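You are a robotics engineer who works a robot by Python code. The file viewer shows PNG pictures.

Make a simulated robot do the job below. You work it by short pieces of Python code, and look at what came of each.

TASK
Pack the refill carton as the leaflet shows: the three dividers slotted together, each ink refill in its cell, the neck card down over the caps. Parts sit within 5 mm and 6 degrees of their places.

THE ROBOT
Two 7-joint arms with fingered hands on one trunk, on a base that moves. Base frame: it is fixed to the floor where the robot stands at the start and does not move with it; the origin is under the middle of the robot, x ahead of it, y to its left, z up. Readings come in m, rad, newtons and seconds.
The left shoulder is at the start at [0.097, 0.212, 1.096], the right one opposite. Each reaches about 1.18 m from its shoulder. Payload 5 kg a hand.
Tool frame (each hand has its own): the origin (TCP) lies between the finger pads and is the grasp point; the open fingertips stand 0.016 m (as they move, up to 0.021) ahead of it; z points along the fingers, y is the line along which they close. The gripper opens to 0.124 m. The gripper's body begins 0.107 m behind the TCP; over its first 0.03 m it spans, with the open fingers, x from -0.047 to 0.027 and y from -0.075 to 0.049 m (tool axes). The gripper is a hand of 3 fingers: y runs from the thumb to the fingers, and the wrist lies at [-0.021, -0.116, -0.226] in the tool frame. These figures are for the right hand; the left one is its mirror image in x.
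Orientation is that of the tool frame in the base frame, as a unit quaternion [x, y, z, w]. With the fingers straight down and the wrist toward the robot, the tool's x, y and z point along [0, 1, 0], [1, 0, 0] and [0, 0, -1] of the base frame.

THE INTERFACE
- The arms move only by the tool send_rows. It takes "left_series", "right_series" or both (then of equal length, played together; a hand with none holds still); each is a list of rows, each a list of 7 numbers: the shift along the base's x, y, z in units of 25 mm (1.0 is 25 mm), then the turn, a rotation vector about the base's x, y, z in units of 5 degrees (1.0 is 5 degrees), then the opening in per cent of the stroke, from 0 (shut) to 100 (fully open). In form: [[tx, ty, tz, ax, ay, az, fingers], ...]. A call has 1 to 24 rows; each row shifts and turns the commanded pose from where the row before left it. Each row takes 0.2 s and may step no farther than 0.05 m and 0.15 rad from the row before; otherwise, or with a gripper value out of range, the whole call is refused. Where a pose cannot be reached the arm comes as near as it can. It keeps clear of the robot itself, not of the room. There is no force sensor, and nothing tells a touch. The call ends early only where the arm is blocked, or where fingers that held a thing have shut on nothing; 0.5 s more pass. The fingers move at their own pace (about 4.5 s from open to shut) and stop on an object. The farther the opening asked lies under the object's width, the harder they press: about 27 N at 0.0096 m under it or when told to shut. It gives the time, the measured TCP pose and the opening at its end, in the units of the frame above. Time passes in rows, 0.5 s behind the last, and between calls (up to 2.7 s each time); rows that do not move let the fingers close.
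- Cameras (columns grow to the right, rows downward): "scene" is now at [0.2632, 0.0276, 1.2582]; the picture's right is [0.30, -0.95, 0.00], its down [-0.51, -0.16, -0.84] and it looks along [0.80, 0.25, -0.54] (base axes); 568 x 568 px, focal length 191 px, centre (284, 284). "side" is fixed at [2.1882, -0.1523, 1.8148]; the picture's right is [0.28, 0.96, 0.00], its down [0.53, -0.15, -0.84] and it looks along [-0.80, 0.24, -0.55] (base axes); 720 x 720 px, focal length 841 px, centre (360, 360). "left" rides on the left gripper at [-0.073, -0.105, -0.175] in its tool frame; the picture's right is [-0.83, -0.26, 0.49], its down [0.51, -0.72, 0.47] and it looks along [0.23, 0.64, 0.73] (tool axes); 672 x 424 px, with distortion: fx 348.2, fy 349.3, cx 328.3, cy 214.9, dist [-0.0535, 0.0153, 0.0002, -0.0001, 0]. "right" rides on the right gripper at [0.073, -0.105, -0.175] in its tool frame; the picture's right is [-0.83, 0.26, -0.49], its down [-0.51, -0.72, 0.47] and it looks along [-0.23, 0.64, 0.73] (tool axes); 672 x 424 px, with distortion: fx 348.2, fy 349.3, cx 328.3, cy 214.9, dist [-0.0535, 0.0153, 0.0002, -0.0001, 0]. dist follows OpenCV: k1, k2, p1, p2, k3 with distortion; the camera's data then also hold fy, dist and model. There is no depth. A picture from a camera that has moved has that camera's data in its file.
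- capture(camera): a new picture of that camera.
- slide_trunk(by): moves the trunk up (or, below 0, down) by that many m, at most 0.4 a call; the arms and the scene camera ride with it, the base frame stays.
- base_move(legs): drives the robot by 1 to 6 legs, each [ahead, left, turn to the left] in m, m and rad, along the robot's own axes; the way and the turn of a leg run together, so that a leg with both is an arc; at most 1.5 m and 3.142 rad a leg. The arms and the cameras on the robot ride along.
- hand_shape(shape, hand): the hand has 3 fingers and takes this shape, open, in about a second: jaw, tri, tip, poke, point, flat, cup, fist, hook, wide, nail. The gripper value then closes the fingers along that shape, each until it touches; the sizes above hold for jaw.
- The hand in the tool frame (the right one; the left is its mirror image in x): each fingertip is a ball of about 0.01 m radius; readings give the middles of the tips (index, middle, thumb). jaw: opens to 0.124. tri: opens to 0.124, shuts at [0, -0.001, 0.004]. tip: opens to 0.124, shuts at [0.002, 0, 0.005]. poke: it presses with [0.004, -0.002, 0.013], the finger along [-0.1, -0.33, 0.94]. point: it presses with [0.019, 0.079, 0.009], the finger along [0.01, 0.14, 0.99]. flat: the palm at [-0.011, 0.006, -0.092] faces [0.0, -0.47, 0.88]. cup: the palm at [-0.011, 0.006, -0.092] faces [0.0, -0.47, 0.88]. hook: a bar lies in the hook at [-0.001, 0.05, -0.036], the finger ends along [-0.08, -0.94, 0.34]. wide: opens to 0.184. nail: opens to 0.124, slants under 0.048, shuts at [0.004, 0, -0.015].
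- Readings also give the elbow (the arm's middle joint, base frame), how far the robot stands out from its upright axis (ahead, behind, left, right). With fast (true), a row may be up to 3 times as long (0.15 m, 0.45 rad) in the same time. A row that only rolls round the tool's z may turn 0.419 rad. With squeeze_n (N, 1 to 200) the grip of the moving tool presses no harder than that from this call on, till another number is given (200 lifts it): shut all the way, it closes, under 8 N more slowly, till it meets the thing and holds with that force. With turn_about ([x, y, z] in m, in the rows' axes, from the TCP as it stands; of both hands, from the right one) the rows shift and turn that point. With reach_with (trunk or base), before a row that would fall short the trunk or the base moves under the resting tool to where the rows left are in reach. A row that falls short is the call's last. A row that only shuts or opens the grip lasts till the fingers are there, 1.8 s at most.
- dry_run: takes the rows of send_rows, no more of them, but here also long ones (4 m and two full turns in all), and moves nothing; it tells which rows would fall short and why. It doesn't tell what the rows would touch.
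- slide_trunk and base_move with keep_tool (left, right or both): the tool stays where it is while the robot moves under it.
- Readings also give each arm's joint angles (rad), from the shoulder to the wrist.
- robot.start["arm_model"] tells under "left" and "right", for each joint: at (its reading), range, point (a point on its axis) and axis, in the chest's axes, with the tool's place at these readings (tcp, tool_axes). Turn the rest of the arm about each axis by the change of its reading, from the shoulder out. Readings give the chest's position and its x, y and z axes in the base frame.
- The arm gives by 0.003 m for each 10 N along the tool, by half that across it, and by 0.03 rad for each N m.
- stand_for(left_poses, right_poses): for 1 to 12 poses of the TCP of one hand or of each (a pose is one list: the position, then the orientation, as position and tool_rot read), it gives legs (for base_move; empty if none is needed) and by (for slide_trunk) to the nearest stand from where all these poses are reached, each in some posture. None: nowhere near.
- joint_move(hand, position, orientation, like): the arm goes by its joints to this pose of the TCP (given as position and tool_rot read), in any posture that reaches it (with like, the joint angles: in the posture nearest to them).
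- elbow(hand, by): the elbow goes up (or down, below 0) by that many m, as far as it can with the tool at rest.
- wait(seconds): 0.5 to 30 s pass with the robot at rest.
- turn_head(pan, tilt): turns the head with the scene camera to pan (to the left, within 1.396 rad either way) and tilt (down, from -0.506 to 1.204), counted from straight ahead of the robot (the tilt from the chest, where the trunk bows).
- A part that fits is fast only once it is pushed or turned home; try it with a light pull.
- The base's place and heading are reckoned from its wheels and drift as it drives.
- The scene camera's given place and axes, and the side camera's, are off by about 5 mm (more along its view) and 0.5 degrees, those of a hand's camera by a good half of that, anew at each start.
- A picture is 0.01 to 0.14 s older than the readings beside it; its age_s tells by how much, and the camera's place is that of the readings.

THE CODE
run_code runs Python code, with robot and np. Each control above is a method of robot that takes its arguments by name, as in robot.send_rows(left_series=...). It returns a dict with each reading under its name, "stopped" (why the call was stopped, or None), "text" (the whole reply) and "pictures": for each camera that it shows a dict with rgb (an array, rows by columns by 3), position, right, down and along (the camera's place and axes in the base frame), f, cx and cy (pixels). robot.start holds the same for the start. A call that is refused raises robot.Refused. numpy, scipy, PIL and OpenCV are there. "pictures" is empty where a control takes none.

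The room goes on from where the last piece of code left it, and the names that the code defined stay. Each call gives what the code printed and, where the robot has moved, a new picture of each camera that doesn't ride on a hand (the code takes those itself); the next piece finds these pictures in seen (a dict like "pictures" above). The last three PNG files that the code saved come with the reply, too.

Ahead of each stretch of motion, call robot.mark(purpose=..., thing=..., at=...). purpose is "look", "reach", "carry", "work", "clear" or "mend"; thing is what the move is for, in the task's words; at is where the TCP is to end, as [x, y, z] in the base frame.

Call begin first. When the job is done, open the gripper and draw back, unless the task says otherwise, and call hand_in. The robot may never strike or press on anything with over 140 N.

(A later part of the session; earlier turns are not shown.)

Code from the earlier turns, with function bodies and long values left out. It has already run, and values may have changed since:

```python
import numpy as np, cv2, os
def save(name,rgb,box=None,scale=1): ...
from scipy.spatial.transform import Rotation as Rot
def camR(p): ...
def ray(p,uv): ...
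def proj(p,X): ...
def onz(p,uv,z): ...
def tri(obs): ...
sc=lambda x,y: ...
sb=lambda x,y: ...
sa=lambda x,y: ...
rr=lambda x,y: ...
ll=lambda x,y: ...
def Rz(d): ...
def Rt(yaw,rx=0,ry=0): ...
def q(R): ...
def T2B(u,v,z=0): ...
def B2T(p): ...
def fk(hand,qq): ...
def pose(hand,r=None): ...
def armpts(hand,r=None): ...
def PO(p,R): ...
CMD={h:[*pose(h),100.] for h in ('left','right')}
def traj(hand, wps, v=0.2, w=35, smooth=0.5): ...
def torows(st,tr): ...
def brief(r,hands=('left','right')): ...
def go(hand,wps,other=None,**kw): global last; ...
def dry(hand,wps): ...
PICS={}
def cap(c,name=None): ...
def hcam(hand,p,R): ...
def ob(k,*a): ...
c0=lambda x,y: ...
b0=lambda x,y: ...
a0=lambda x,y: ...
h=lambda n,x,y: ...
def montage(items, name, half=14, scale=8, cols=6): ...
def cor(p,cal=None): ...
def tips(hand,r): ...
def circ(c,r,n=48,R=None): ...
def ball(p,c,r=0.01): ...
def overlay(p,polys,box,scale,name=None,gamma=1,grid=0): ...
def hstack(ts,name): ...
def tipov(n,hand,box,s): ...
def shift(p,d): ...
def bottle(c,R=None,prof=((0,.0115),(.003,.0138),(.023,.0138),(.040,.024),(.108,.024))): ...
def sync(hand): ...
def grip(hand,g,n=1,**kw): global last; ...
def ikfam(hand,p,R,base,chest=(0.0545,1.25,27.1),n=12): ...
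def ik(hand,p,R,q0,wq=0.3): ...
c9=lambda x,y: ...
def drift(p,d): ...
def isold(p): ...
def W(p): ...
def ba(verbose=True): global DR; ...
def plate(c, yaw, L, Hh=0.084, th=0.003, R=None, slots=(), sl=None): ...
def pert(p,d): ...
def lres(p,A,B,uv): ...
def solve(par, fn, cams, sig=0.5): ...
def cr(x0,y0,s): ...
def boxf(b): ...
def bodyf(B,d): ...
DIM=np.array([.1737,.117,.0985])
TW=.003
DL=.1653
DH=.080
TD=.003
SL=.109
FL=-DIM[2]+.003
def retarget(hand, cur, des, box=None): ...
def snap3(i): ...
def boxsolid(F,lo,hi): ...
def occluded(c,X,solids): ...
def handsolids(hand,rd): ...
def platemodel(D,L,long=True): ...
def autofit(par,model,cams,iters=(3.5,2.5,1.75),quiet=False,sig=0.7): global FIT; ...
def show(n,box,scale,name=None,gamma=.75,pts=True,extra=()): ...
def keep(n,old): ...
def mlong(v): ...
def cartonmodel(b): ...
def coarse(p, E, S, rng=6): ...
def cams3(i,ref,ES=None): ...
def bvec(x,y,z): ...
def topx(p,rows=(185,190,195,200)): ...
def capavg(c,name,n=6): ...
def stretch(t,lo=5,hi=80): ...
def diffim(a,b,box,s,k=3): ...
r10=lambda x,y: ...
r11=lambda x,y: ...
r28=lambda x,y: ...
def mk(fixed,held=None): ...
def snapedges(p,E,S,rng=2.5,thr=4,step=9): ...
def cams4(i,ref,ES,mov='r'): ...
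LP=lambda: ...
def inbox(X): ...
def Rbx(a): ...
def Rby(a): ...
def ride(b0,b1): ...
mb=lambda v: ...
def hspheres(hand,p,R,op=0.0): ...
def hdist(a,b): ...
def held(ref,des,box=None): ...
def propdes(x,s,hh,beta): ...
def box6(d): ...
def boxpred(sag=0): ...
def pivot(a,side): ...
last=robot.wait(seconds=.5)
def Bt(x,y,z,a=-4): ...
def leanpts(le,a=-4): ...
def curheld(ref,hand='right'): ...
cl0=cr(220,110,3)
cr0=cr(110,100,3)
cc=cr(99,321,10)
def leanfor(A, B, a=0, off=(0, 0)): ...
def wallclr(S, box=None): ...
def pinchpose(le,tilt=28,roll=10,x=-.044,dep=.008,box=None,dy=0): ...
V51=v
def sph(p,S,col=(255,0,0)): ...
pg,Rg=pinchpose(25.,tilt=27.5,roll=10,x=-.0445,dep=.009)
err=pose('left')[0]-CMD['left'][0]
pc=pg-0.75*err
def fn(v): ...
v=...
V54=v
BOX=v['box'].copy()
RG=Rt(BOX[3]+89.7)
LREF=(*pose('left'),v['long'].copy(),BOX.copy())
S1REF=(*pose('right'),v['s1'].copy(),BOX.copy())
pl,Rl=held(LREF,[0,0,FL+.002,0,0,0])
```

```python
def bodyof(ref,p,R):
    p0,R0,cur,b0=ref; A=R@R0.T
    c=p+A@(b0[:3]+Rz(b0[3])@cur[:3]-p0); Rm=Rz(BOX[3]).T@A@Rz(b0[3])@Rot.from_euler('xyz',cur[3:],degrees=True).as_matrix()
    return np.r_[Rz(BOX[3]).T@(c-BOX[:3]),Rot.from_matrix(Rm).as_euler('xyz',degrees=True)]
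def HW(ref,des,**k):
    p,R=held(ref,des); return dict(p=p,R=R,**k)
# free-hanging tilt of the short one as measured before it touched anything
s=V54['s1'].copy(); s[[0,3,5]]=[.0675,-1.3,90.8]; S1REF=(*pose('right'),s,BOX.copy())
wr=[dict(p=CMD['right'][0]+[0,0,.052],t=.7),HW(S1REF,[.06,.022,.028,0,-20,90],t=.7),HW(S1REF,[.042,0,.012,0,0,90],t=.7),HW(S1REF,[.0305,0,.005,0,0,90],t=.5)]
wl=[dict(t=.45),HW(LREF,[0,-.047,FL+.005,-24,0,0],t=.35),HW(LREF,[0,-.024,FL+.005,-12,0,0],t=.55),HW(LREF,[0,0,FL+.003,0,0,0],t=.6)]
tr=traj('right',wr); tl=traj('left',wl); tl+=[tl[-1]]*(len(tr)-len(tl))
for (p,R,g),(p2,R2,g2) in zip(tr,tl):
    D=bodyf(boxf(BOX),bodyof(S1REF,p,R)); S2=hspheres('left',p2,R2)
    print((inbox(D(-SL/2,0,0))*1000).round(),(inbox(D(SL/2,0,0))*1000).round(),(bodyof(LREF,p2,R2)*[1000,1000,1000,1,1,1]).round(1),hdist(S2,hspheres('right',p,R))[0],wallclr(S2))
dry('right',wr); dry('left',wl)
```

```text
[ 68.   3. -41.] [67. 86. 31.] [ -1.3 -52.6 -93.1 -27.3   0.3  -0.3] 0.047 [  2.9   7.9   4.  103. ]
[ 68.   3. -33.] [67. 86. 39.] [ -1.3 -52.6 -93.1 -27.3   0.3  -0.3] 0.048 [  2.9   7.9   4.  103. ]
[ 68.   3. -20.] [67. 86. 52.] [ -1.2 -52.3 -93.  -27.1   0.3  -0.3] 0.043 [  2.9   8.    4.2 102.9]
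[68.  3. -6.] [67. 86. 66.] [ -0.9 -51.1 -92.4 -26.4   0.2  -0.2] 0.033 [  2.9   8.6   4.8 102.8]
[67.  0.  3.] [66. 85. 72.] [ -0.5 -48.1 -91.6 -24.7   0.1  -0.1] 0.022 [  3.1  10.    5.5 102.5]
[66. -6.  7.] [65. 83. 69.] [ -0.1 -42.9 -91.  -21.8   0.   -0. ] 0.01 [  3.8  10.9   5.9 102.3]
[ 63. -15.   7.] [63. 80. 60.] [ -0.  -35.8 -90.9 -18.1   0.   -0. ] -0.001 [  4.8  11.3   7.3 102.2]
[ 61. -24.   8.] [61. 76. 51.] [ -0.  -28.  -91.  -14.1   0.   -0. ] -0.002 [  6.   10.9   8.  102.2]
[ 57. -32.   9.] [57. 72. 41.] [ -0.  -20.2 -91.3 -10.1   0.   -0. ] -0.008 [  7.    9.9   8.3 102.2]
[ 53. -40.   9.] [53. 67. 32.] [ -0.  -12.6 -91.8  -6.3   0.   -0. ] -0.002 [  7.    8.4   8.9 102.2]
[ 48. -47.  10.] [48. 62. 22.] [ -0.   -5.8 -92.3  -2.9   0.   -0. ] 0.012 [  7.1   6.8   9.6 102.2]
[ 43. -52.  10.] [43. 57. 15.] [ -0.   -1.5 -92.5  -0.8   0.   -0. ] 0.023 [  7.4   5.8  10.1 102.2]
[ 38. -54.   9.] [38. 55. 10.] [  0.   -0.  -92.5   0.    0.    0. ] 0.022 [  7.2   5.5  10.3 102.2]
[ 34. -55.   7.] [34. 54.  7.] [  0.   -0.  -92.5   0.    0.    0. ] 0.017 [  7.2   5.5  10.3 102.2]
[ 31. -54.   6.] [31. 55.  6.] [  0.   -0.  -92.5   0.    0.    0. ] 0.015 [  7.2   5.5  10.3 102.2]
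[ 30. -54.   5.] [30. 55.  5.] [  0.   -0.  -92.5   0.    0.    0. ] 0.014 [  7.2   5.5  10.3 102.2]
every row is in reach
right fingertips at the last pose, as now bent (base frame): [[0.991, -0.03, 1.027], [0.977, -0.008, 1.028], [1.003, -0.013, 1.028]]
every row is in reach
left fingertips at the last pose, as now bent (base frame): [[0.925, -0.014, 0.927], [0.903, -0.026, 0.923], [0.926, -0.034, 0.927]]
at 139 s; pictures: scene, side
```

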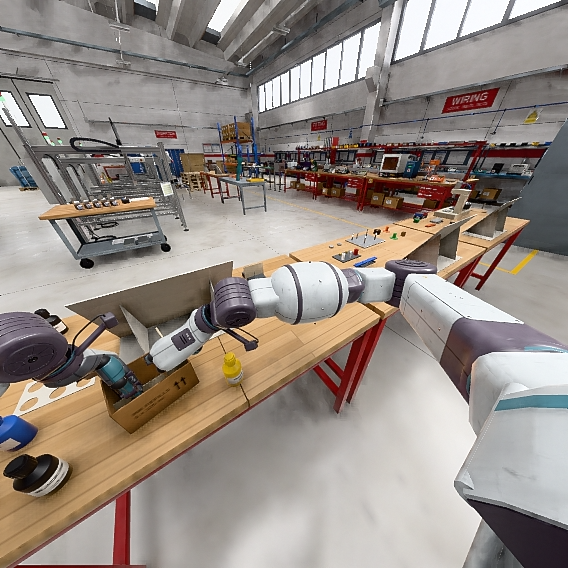

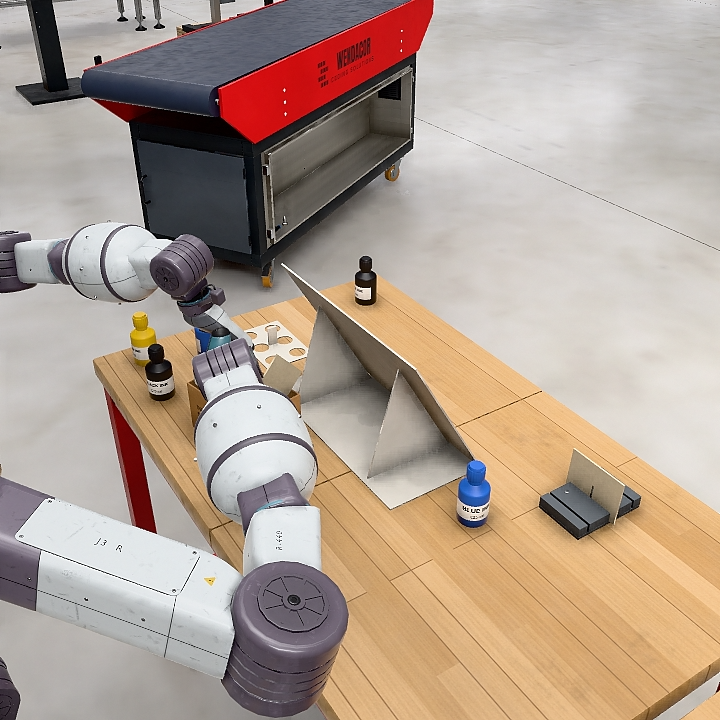

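```python
wr=[dict(p=CMD['right'][0]+bvec(.006,0,.056),t=.7),HW(S1REF,[.105,.022,.032,0,-20,90],t=.7),HW(S1REF,[.085,0,.015,0,0,90],t=.7),HW(S1REF,[.0305,0,.006,0,0,90],t=.8)]
wl=[dict(t=.45),HW(LREF,[0,-.047,FL+.005,-24,0,0],t=.35),HW(LREF,[0,-.024,FL+.005,-12,0,0],t=.55),HW(LREF,[0,0,FL+.003,0,0,0],t=.6)]
tr=traj('right',wr); tl=traj('left',wl); tl+=[tl[-1]]*(len(tr)-len(tl))
for (p,R,g),(p2,R2,g2) in zip(tr,tl):
    D=bodyf(boxf(BOX),bodyof(S1REF,p,R)); S2=hspheres('left',p2,R2)
    print((inbox(D(-SL/2,0,0))*1000).round(),(inbox(D(SL/2,0,0))*1000).round(),hdist(S2,hspheres('right',p,R)),ik('right',p,R,last['right_joint angles']))
print(len(S2))
```

```text
[ 68.   3. -41.] [68. 86. 31.] (np.float64(0.047), 5, 2) (array([ 1.68,  0.88, -1.35,  2.23,  1.07, -0.7 , -0.62]), np.float64(0.0), array([ 1.05, -0.1 ,  1.13]), array([0.64, 0.05, 1.16]))
[ 69.   3. -31.] [69. 86. 41.] (np.float64(0.05), 6, 2) (array([ 1.7 ,  0.88, -1.35,  2.23,  1.09, -0.7 , -0.62]), np.float64(0.0), array([ 1.05, -0.1 ,  1.13]), array([0.64, 0.05, 1.17]))
[ 71.   3. -16.] [70. 86. 56.] (np.float64(0.043), 11, 7) (array([ 1.73,  0.89, -1.35,  2.24,  1.12, -0.71, -0.62]), np.float64(0.0), array([ 1.06, -0.1 ,  1.14]), array([0.64, 0.05, 1.18]))
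[73.  3. -1.] [72. 85. 70.] (np.float64(0.034), 11, 7) (array([ 1.76,  0.89, -1.35,  2.24,  1.16, -0.72, -0.62]), np.float64(0.0), array([ 1.06, -0.1 ,  1.15]), array([0.64, 0.05, 1.2 ]))
[78. -1.  8.] [77. 85. 76.] (np.float64(0.027), 11, 7) (array([ 1.8 ,  0.89, -1.35,  2.22,  1.25, -0.75, -0.64]), np.float64(0.0), array([ 1.06, -0.09,  1.17]), array([0.64, 0.06, 1.21]))
[85. -8. 11.] [85. 83. 72.] (np.float64(0.023), 11, 3) (array([ 1.83,  0.89, -1.35,  2.18,  1.39, -0.79, -0.68]), np.float64(0.0), array([ 1.06, -0.09,  1.18]), array([0.65, 0.07, 1.23]))
[ 94. -17.  12.] [94. 79. 62.] (np.float64(0.026), 11, 3) (array([ 1.86,  0.89, -1.35,  2.13,  1.54, -0.84, -0.73]), np.float64(0.0), array([ 1.06, -0.09,  1.19]), array([0.65, 0.09, 1.24]))
[100. -26.  12.] [100.  75.  52.] (np.float64(0.033), 11, 8) (array([ 1.88,  0.87, -1.35,  2.08,  1.66, -0.91, -0.75]), np.float64(0.0), array([ 1.05, -0.08,  1.19]), array([0.66, 0.11, 1.25]))
[100. -35.  13.] [100.  70.  42.] (np.float64(0.033), 11, 8) (array([ 1.9 ,  0.84, -1.35,  2.02,  1.75, -0.97, -0.76]), np.float64(0.0), array([ 1.04, -0.07,  1.2 ]), array([0.65, 0.14, 1.26]))
[ 95. -42.  13.] [95. 65. 32.] (np.float64(0.035), 11, 8) (array([ 1.91,  0.8 , -1.35,  1.96,  1.83, -1.04, -0.75]), np.float64(0.0), array([ 1.03, -0.06,  1.2 ]), array([0.64, 0.16, 1.26]))
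[ 89. -49.  14.] [89. 60. 22.] (np.float64(0.041), 11, 8) (array([ 1.91,  0.76, -1.35,  1.9 ,  1.89, -1.1 , -0.73]), np.float64(0.0), array([ 1.01, -0.04,  1.2 ]), array([0.63, 0.17, 1.26]))
[ 80. -53.  14.] [80. 56. 16.] (np.float64(0.043), 11, 8) (array([ 1.91,  0.73, -1.35,  1.87,  1.92, -1.13, -0.71]), np.float64(0.0), array([ 1.  , -0.03,  1.19]), array([0.62, 0.19, 1.26]))
[ 68. -55.  12.] [68. 55. 12.] (np.float64(0.04), 11, 8) (array([ 1.91,  0.7 , -1.35,  1.86,  1.91, -1.14, -0.69]), np.float64(0.0), array([ 0.99, -0.03,  1.19]), array([0.61, 0.19, 1.26]))
[ 54. -55.  10.] [54. 54. 10.] (np.float64(0.033), 11, 8) (array([ 1.9 ,  0.68, -1.35,  1.86,  1.9 , -1.13, -0.66]), np.float64(0.0), array([ 0.98, -0.02,  1.19]), array([0.59, 0.18, 1.26]))
[ 42. -55.   8.] [42. 54.  8.] (np.float64(0.025), 8, 2) (array([ 1.9 ,  0.66, -1.35,  1.86,  1.88, -1.13, -0.64]), np.float64(0.0), array([ 0.97, -0.02,  1.19]), array([0.58, 0.18, 1.25]))
[ 33. -55.   6.] [33. 55.  6.] (np.float64(0.017), 8, 2) (array([ 1.9 ,  0.64, -1.35,  1.86,  1.87, -1.12, -0.63]), np.float64(0.0), array([ 0.97, -0.01,  1.19]), array([0.57, 0.18, 1.25]))
[ 30. -54.   6.] [30. 55.  6.] (np.float64(0.014), 8, 2) (array([ 1.89,  0.64, -1.35,  1.86,  1.86, -1.12, -0.62]), np.float64(0.0), array([ 0.96, -0.01,  1.19]), array([0.57, 0.18, 1.25]))
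67
at 139 s; pictures: none, as the robot has not moved
```

```python
robot.mark(purpose='carry',thing='long divider and short divider',at=wr[-1]['p'].tolist())
go('right',wr,other=wl)
snap3(55)
overlay(PICS['l55'],[],(220,110,672,424),3,'a_l.png',.7)
overlay(PICS['c55'],[],(99,311,199,421),10,'a_c.png',.75)
overlay(PICS['r55'],[],(0,110,452,424),3,'a_r.png',.7)
```

```text
rows 17
t 142.9 stopped None
right [ 0.9936 -0.0165  1.0336] err mm [-0.8  0.2  0.5] deg [ 0.08 -0.05  0.31] open 0.0 q [1.89, 0.637, -1.351, 1.859, 1.861, -1.121, -0.628] elbow [1.5346, -0.0145, 1.1872]
left [ 0.9213 -0.0266  0.9293] err mm [ 1.1 -1.4 -0.4] deg [ 0.09 -0.01 -0.14] open 0.0008 q [1.482, 0.902, -1.168, 2.285, 0.642, -1.536, 1.546] elbow [0.5744, -0.4222, 1.0809]
at 143 s; pictures: scene, side, a_l.png, a_c.png, a_r.png
```

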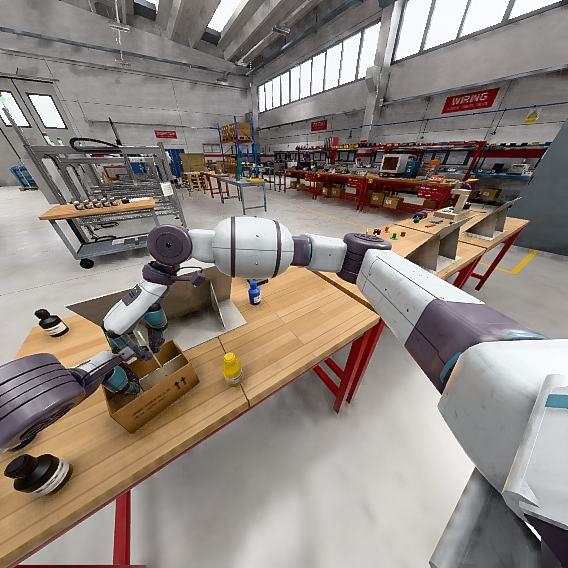

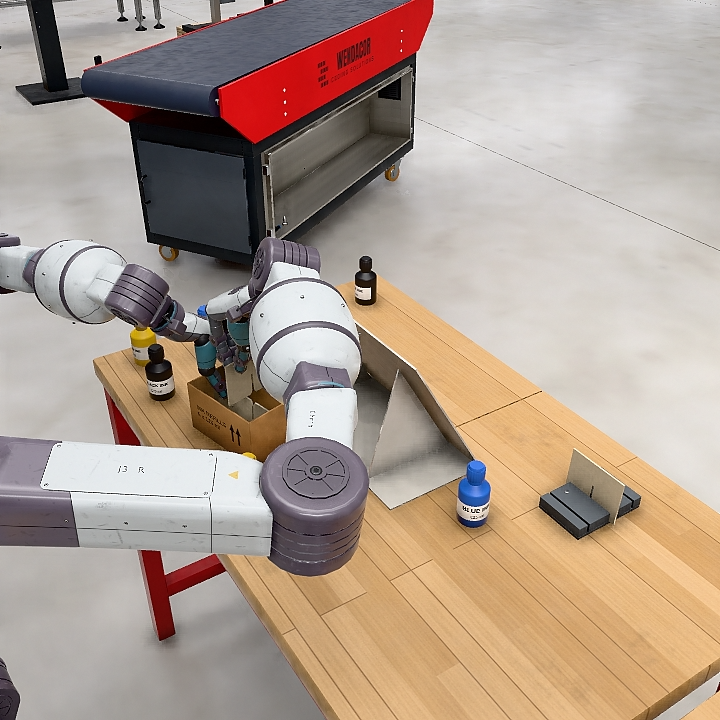

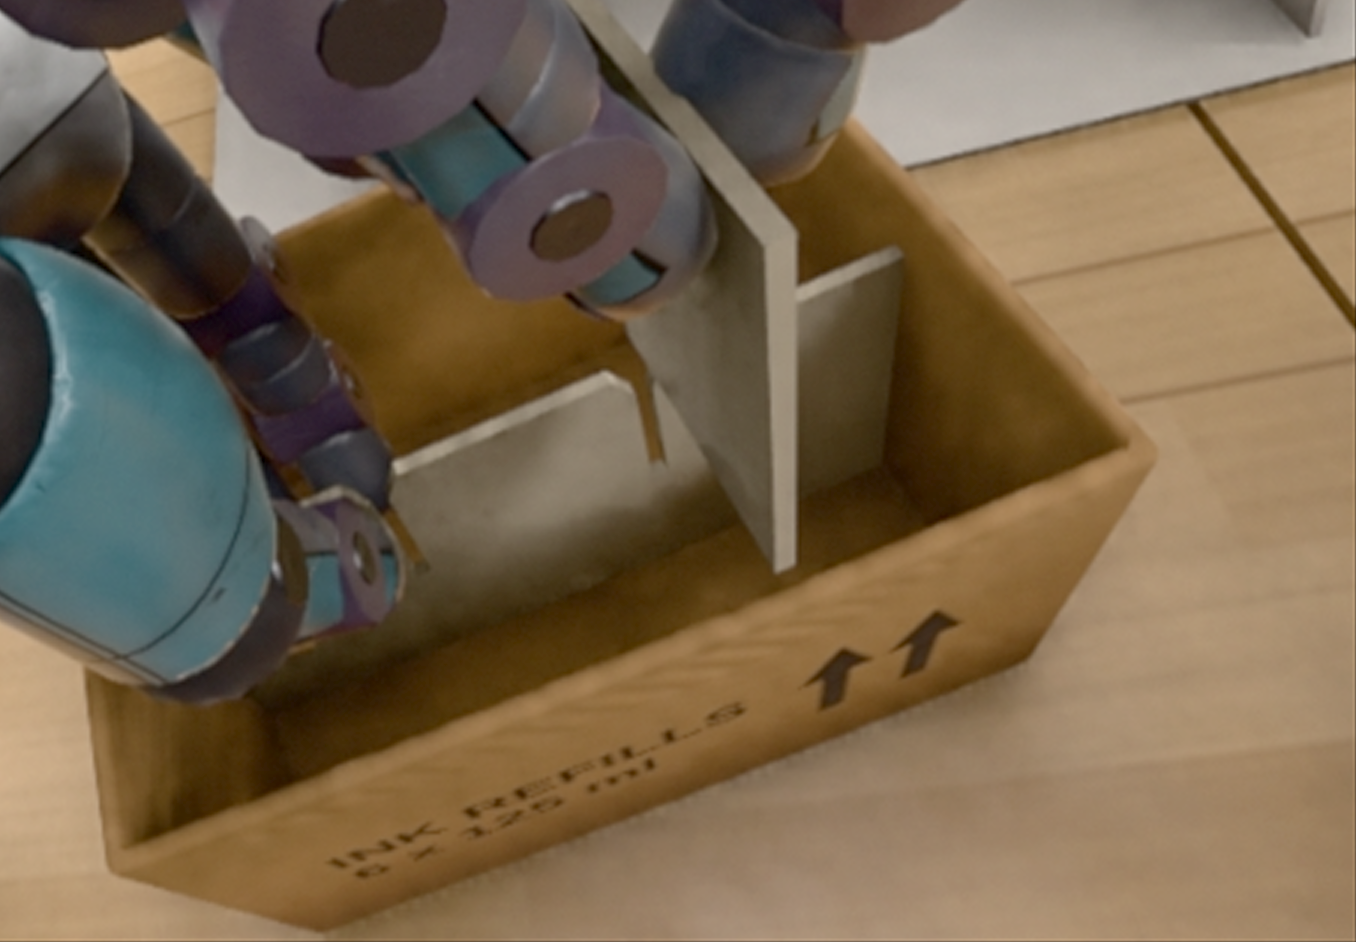

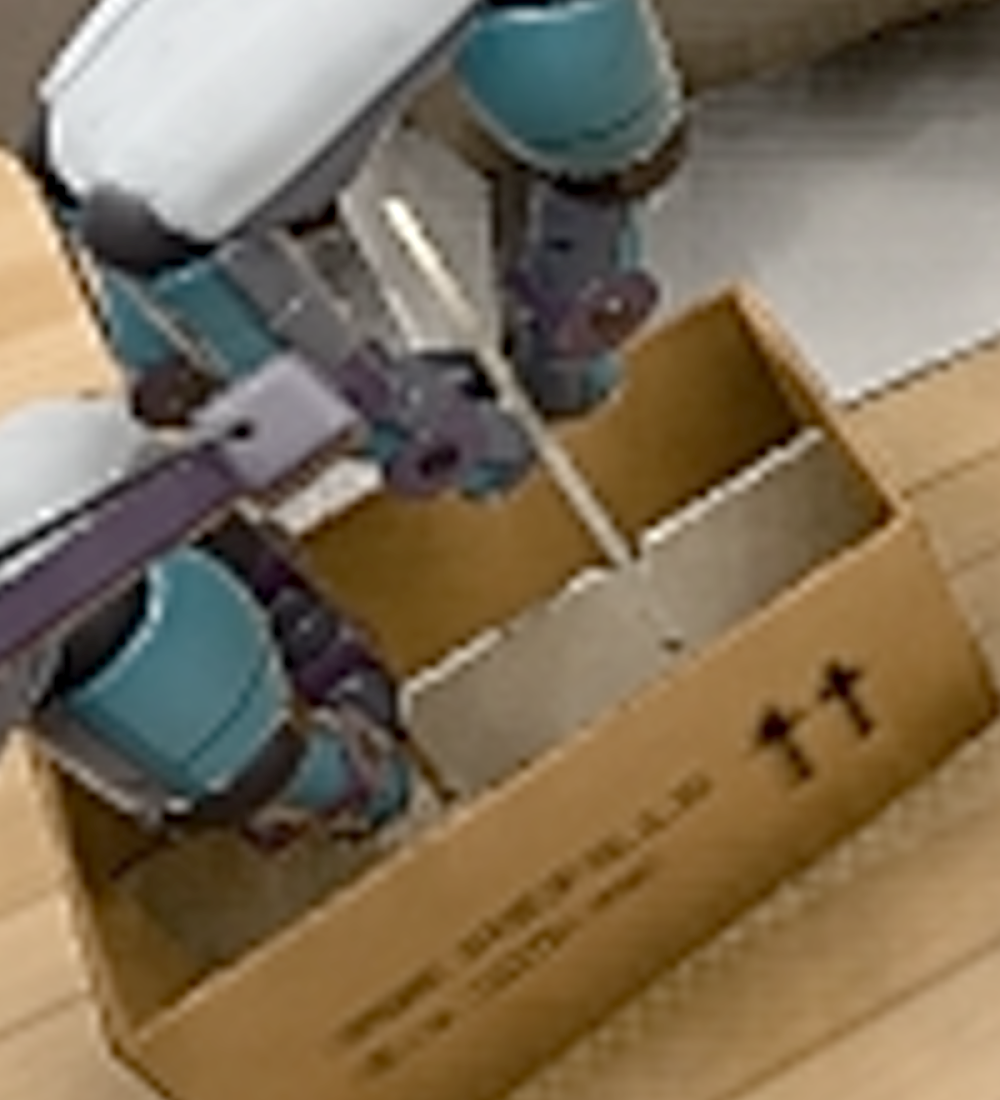

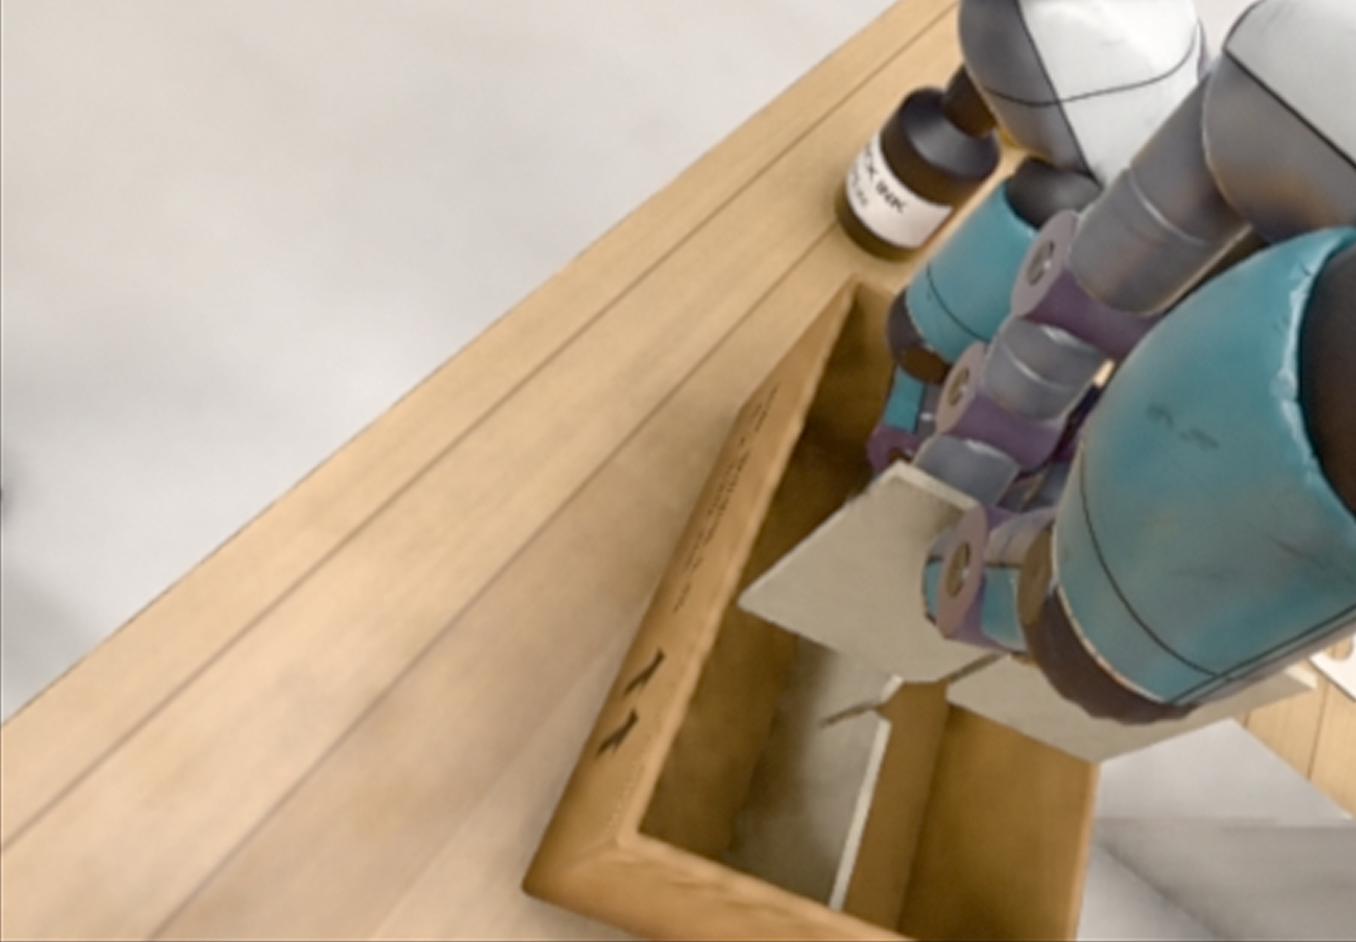

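```python
capavg('left','l55',6); capavg('right','r55',6); capavg('scene','c55',6)
cr1=cr(0,110,3); cc1=cr(99,311,10)
def fn(v):
    C=boxf(v['box']); D=bodyf(C,v['s1']); G=bodyf(C,v['long']); l=SL/2;e=TD/2
    A,Wd,Hh=DIM/[2,2,1]; a=A-TW; w=Wd-TW; L=DL/2
    return [('l',C(-a,-w,0),cl0(124,849)),('l',C(a,-w,0),cl0(1131,444)),('l',C(-A,-Wd,-Hh),cl0(320,932)),('l',C(A,-Wd,-Hh),cl0(1030,659)),('l',(C(-a,-w,0),C(a,-w,0)),cl0(640,646)),('l',(C(A,-Wd,0),C(A,Wd,0)),cl0(980,248)),('l',(C(-A,Wd,0),C(A,Wd,0)),cl0(330,209)),
     ('l',G(-.0225,e,DH),cl0(392,461)),('l',G(.0225,e,DH),cl0(606,369)),('l',G(.0225,-e,DH),cl0(613,383)),('l',G(L,e,DH),cl0(895,244)),('l',G(L,-e,DH),cl0(904,257)),('l',G(L,-e,0),cl0(882,463)),('l',G(-.0285,-e,.04),cl0(423,571)),('l',G(.0285,-e,.04),cl0(660,471)),
     ('l',D(-l,e,DH),cl0(763,250)),('l',D(-l,-e,DH),cl0(798,234)),('l',D(-l,e,0),cl0(776,574)),('l',D(-l,-e,0),cl0(797,566)),('l',(D(l,e,0),D(-l,e,0)),cl0(640,350)),('l',(D(l,e,DH),D(-l,e,DH)),cl0(590,30)),
     ('r',C(a,-w,0),cr1(638,831)),('r',C(A,-Wd,-Hh),cr1(521,889)),('r',C(-a,-w,0),cr1(857,284)),('r',C(-A,-Wd,-Hh),cr1(737,410)),('r',(C(-A,Wd,0),C(A,Wd,0)),cr1(1090,860)),('r',(C(a,-w,0),C(a,w,0)),cr1(880,926)),
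     ('r',G(.0345,e,DH),cr1(891,724)),('r',(G(0,e,DH),G(L,e,DH)),cr1(843,900)),('r',G(.0285,-e,.04),cr1(822,722)),
     ('r',D(-l,-e,DH),cr1(892,474)),('r',D(-l,e,DH),cr1(897,460)),('r',D(l,-e,DH),cr1(1317,688)),('r',D(l,-e,0),cr1(1097,763)),('r',D(-l,-e,0),cr1(737,606)),
     ('c',C(A,Wd,0),cc1(738,278)),('c',C(-A,-Wd,0),cc1(110,1058)),('c',C(A,-Wd,0),cc1(915,512)),('c',D(-l,0,0),cc1(628,562)),('c',D(l,0,DH),cc1(393,203)),('c',G(L,0,DH),cc1(820,433)),('c',G(.0285,-e,.04),cc1(677,649))]
par=dict(box=(BOX,np.r_[.004,.004,.0007,1.]),long=(bodyof(LREF,*pose('left')),np.r_[.002,.004,.002,3,1,1.5]),s1=(bodyof(S1REF,*pose('right')),np.r_[.005,.005,.005,3,3,3]))
v,cp=solve(par,fn,dict(l=(W('l55'),.0005,.1),r=(W('r55'),.002,.3),c=(W('c55'),.003,.2)))
V55=v;CP55=cp
par2={k:(v[k],par[k][1]) for k in par}
v2=autofit(par2,mk(['long','s1']),{n:(cp[n],.0007,.12) for n in cp},iters=(2.,1.5))
show('l',(220,110,672,424),3,'a_l.png'); show('r',(150,180,450,424),4,'a_r.png')
```

```text
rms 1.19 [(3, 'l', [1.7, -0.6]), (24, 'r', [1.2, -0.9]), (25, 'r', [-1.2]), (29, 'r', [-0.6, 1.1]), (38, 'c', [4.7, 8.3])]
box [ 0.9538 -0.0035  0.9503 29.4649] +- [0.0006 0.0006 0.0004 0.1294]
long [-0.0009 -0.0057 -0.0924 -2.8224  0.6604  0.3388] +- [0.0003 0.0005 0.0006 0.2987 0.2746 0.2463]
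s1 [ 0.0285 -0.0001  0.0047 -0.7398  0.1495 91.1016] +- [0.0002 0.0002 0.0006 0.1569 0.1642 0.1984]
@l [ 0.1 -0.   0.1] [-0.09  0.05 -0.01]
@r [-2.1  0.5 -1.7] [ 0.08 -0.11 -0.09]
@c [ 0.2 -0.  -1.8] [ 0.04 -0.04  0.05]
n {'l': 106, 'r': 79, 'c': 46} med 0.18
box [954.2  -3.7 950.6] [29.39] +- [0.6 0.5 0.4] [0.11]
long [ -1.   -6.2 -92.3] [-3.07  0.74  0.54] +- [0.5 0.5 1. ] [0.25 0.49 0.3 ]
s1 [28.3  0.1  4.5] [-0.53  0.31 91.34] +- [0.2 0.3 0.5] [0.16 0.27 0.21]
@l [ 0.3 -0.1  0.3] [ 0.    0.02 -0.09]
@r [-0.1  0.  -0.6] [0.03 0.06 0.08]
@c [-0.2  0.1 -0.1] [0.05 0.04 0.02]
at 143 s; pictures: a_l.png, a_r.png
```

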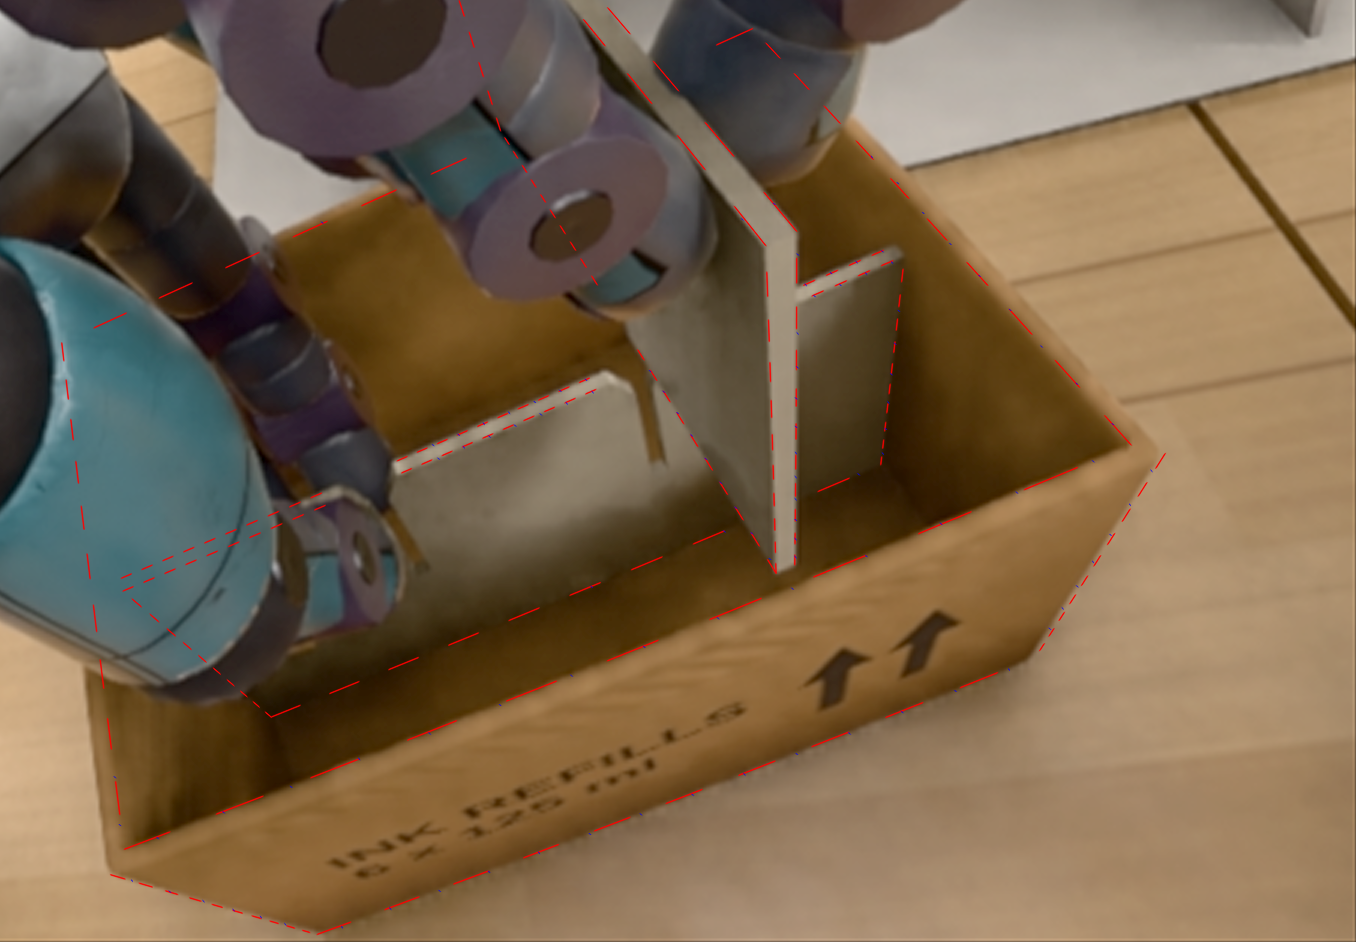

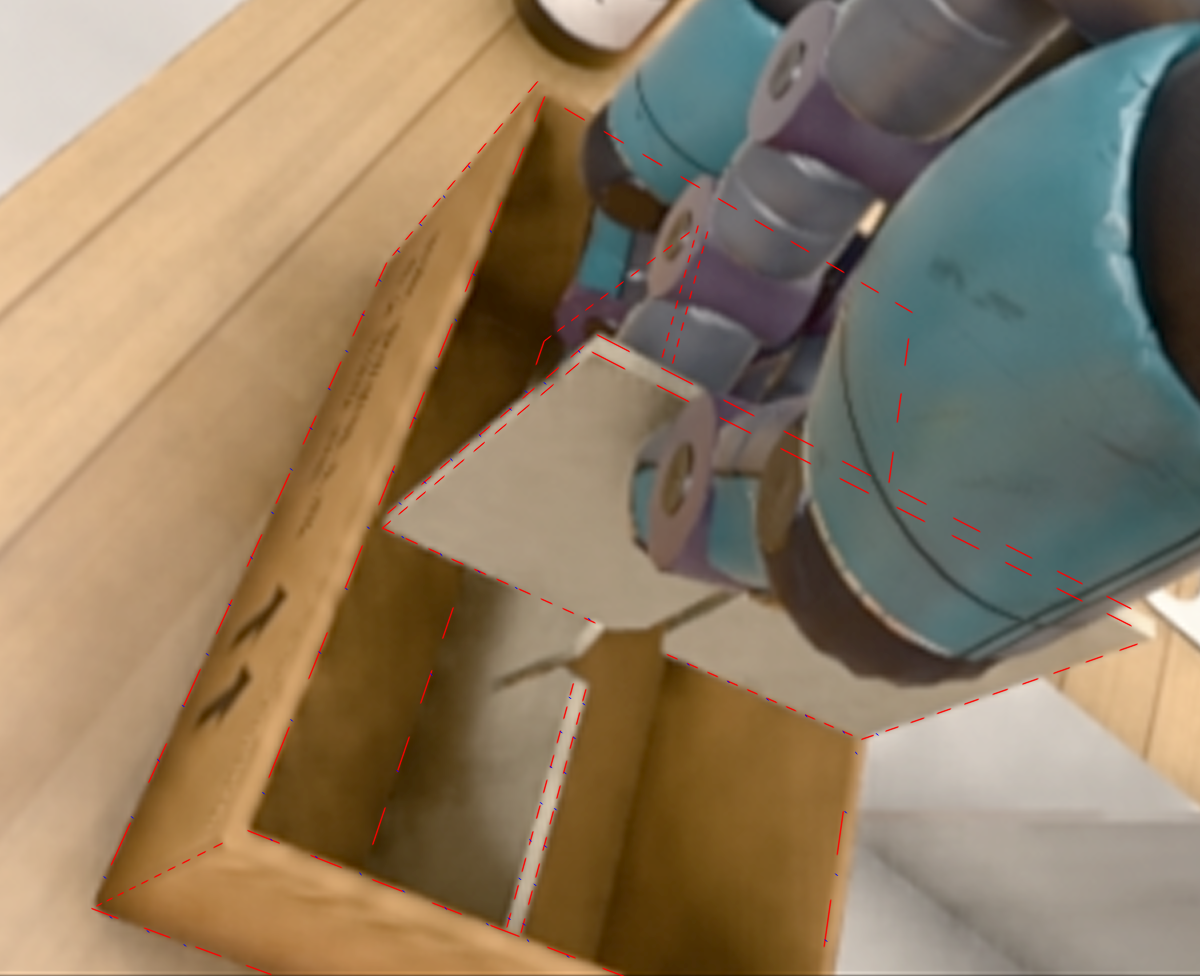

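```python
BOX=(V55['box']+v2['box'])/2; RG=Rt(BOX[3]+89.7)
LREF=(*pose('left'),(V55['long']+v2['long'])/2,BOX.copy()); S1REF=(*pose('right'),(V55['s1']+v2['s1'])/2,BOX.copy())
bl=np.array([.0007,-.0015,.0001]); br=np.array([-.0004,0,.0002])
def HB(ref,des,b,**k):
    d=HW(ref,des,**k); d['p']=d['p']-b; return d
wl=[HB(LREF,[-.0005,0,FL+.0025,0,.2,0],bl,t=.5),HB(LREF,[-.0005,0,FL+.0005,0,.2,0],bl,t=.4)]
wr=[HB(S1REF,[.028,.0025,.006,0,-4,90],br,t=.4),HB(S1REF,[.028,.0025,-.0005,0,-4,90],br,t=.4),HB(S1REF,[.028,-.001,-.0015,0,-3.5,90],br,t=.35),HB(S1REF,[.028,-.001,-.006,0,-1,90],br,t=.4),HB(S1REF,[.028,0,-.011,0,0,90],br,t=.3)]
robot.mark(purpose='work',thing='short divider',at=held(S1REF,[.028,0,FL,0,0,90])[0].tolist())
go('right',wr,other=wl,smooth=.25)
def measure(i,keys=('long','s1'),sg=None,refs=None):
    global V
    for c,n in(('right','r'),('left','l'),('scene','c')): capavg(c,n+str(i),4)
    cap('side','s%d'%i)
    par=dict(box=(BOX,np.r_[.003,.003,.0007,1.]))
    for k in keys:
        par[k]=((refs or {}).get(k) if k in (refs or {}) else bodyof(*{'long':(LREF,*pose('left')),'s1':(S1REF,*pose('right'))}[k]),np.r_[.002,.002,.002,1.5,1.5,1.5])
    ES=mk(list(keys))({k:p[0] for k,p in par.items()})
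    cams={n:(coarse(pert(W(n+str(i)),OFF[n]),*ES,rng=4 if n!='c' else 1),.001,.15) for n in 'lrc'}
    V=autofit(par,mk(list(keys)),cams)
    show('l',(220,110,672,424),3,'a_l.png'); show('r',(100,140,450,424),3.5,'a_r.png'); show('c',(99,321,199,421),10,'a_c.png',pts=False)
OFF={n:V55['@'+n]+v2['@'+n] for n in 'lrc'}
measure(56)
```

```text
rows 11
t 145.5 stopped None
right [ 0.9934 -0.0174  1.0173] err mm [-0.6 -0.6 -0.4] deg [0.4  0.07 0.03] open 0.0 q [1.864, 0.646, -1.353, 1.874, 1.826, -1.091, -0.614] elbow [1.5351, -0.0172, 1.1732]
left [ 0.9187 -0.0233  0.9261] err mm [-0.5 -0.4 -0.1] deg [ 0.03 -0.24 -0.19] open 0.0008 q [1.463, 0.911, -1.176, 2.297, 0.574, -1.504, 1.552] elbow [0.5736, -0.43, 1.0762]
coarse left (np.float64(-2.0), np.float64(-1.0))
coarse right (np.float64(-1.0), np.float64(-1.0))
coarse scene (np.float64(0.0), np.float64(0.5))
n {'l': 96, 'r': 79, 'c': 46} med 0.17
box [955.9  -3.9 950.7] [28.87] +- [0.7 0.7 0.5] [0.12]
long [ -0.1   2.2 -94.4] [-0.04 -0.24  0.39] +- [0.5 0.6 1.1] [0.29 0.54 0.35]
s1 [ 26.2   1.1 -10.3] [ 0.11  0.22 90.78] +- [0.2 0.3 0.5] [0.18 0.31 0.21]
@l [-0.2  0.2  0.3] [ 0.04 -0.02 -0.02]
@r [ 0.  -0.2 -0.3] [-0.07  0.08  0.07]
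@c [-0.   0.1 -0.5] [-0.01 -0.04 -0.02]
at 146 s; pictures: scene, side, a_l.png, a_r.png, a_c.png
```

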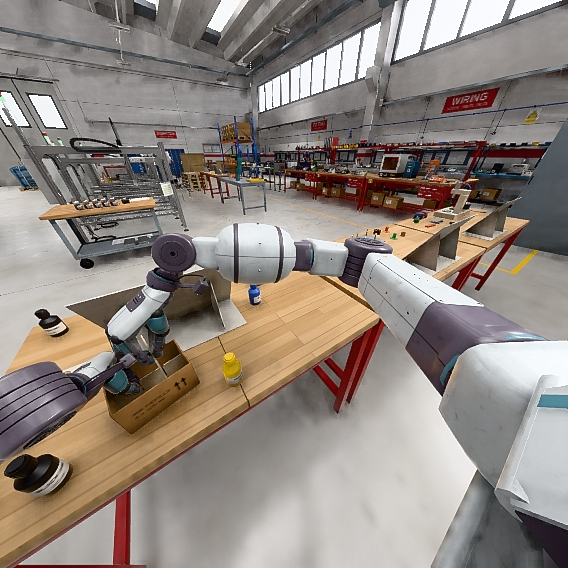

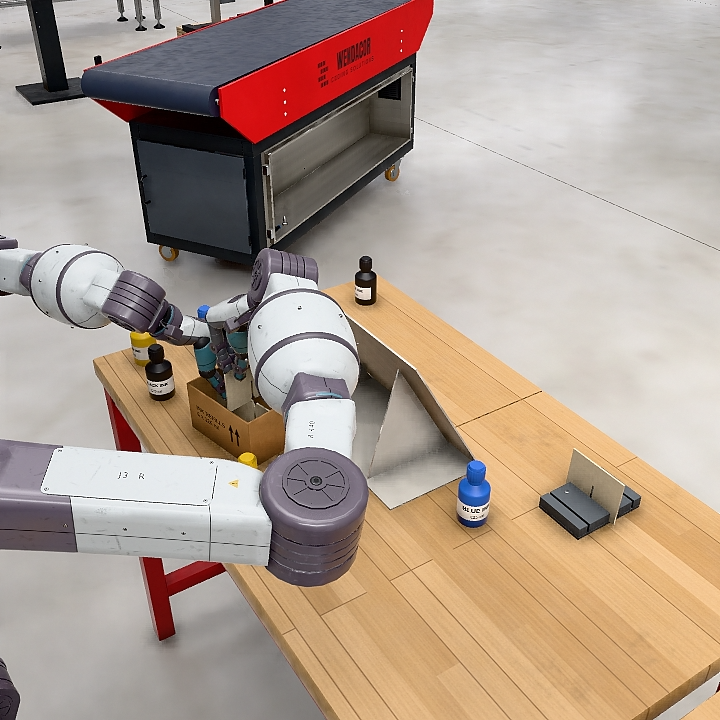

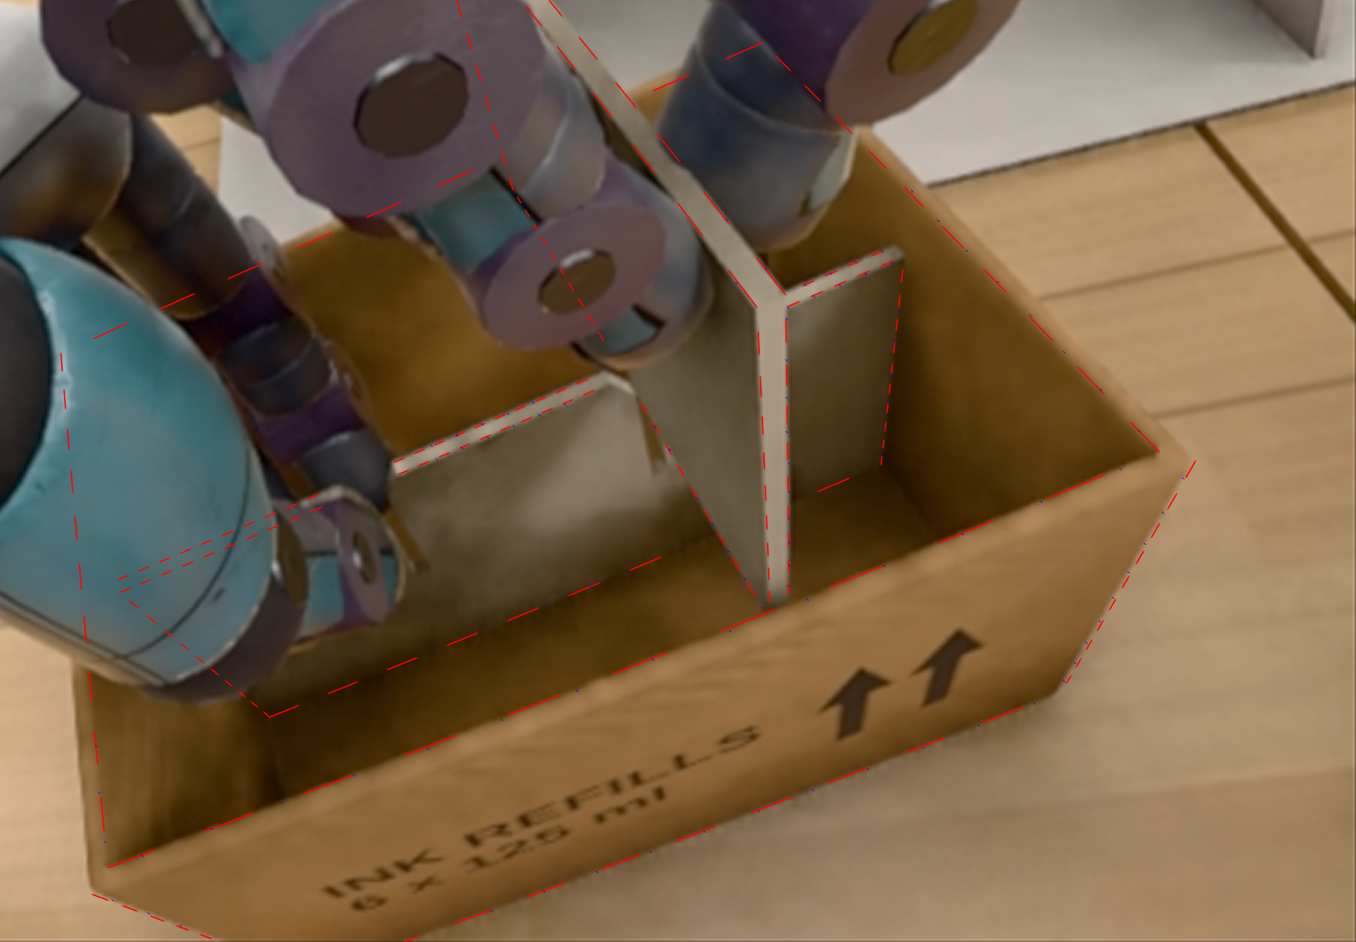

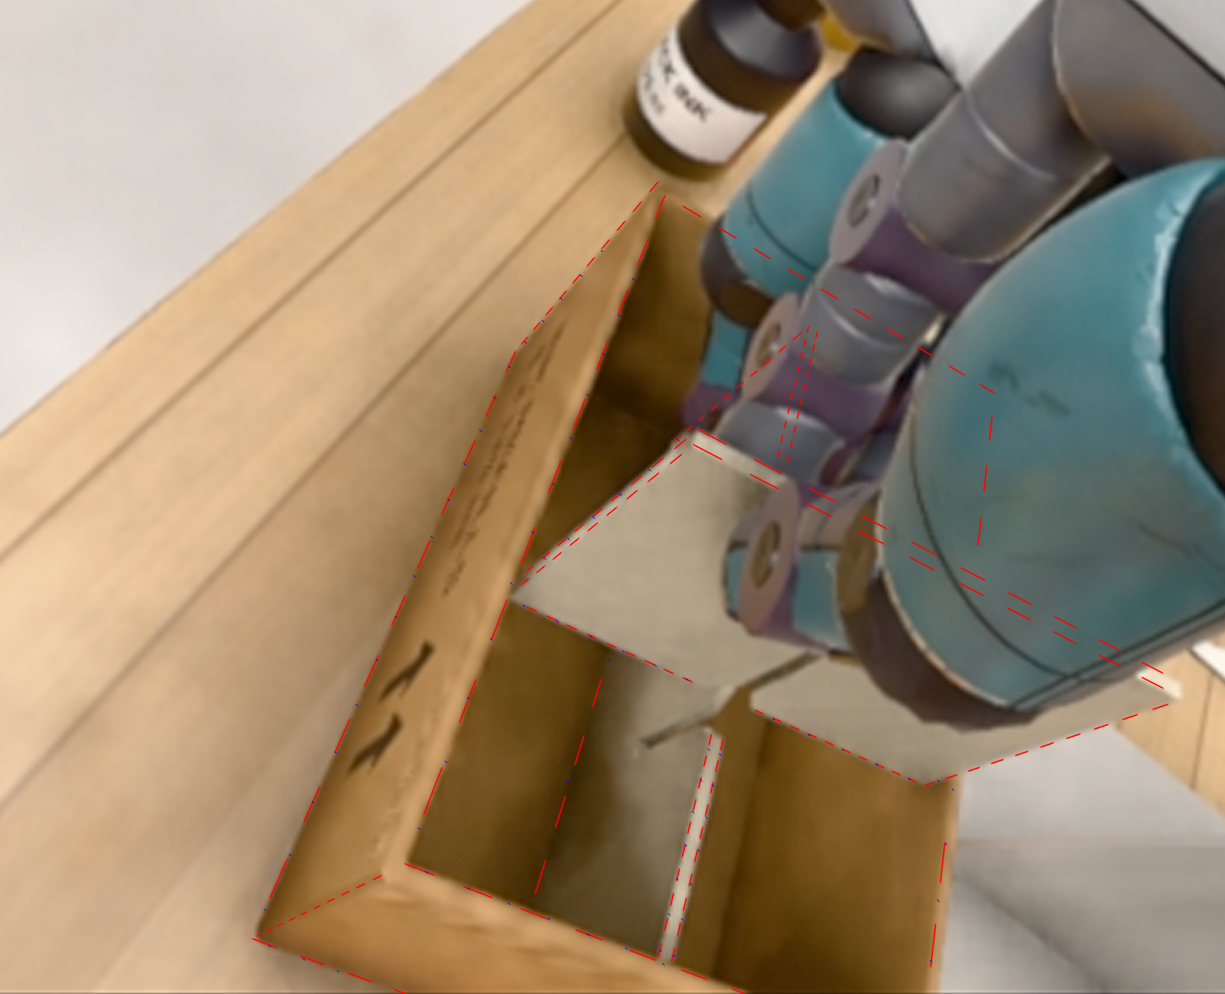

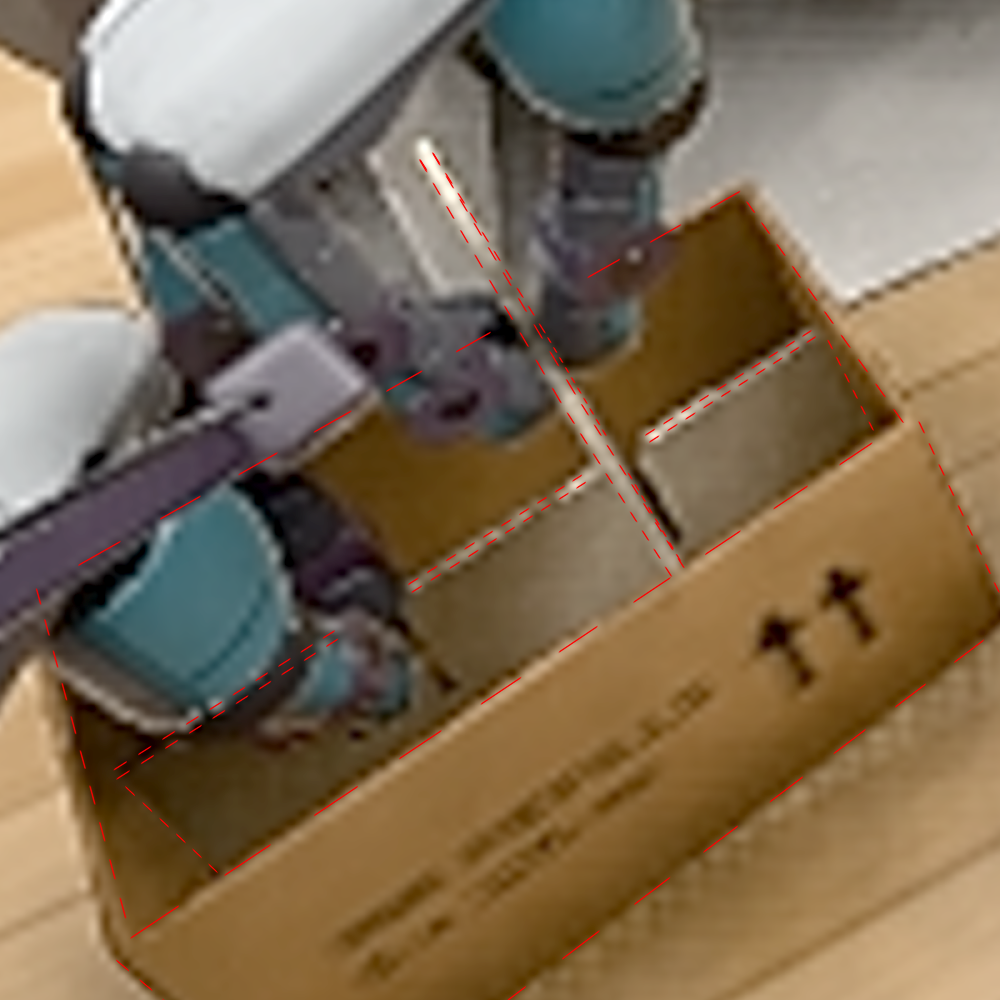

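```python
def adopt():
    global BOX,RG,LREF,S1REF
    BOX=V['box'].copy(); RG=Rt(BOX[3]+89.7)
    if 'long' in V: LREF=(*pose('left'),V['long'].copy(),BOX.copy())
    if 's1' in V: S1REF=(*pose('right'),V['s1'].copy(),BOX.copy())
adopt(); br=np.array([-.0005,-.0004,-.0002])
go('right',[HB(S1REF,[.0282,.0018,-.016,0,0,90.3],br,t=.35),HB(S1REF,[.0283,.0018,-.051,0,0,90.3],br,v=.035)],smooth=.25)
measure(57)
```

```text
rows 9
t 147.6 stopped None
right [ 0.9927 -0.0162  0.9764] err mm [-2.5 -0.4 -0.3] deg [ 0.4  -0.02 -0.12] open 0.0 q [1.822, 0.649, -1.386, 1.874, 1.775, -1.047, -0.63] elbow [1.5426, -0.0211, 1.159]
coarse left (np.float64(-1.5), np.float64(-2.5))
coarse right (np.float64(-2.5), np.float64(1.0))
coarse scene (np.float64(0.0), np.float64(-0.5))
n {'l': 59, 'r': 76, 'c': 37} med 0.15
box [955.2  -3.9 950.5] [29.12] +- [0.7 0.7 0.5] [0.12]
long [ -0.2   1.2 -94.9] [-0.14 -0.24  0.34] +- [0.7 0.8 1.5] [0.45 0.82 0.5 ]
s1 [ 28.2   1.5 -49.8] [-0.44 -0.23 89.27] +- [0.4 0.9 0.9] [0.35 0.77 0.43]
@l [-0.3  0.   0.7] [ 0.02 -0.03 -0.05]
@r [ 0.5 -0.4 -0.2] [0.03 0.12 0.07]
@c [-0.   0.4 -0.1] [ 0.08  0.01 -0.03]
at 148 s; pictures: scene, side, a_l.png, a_r.png, a_c.png
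```

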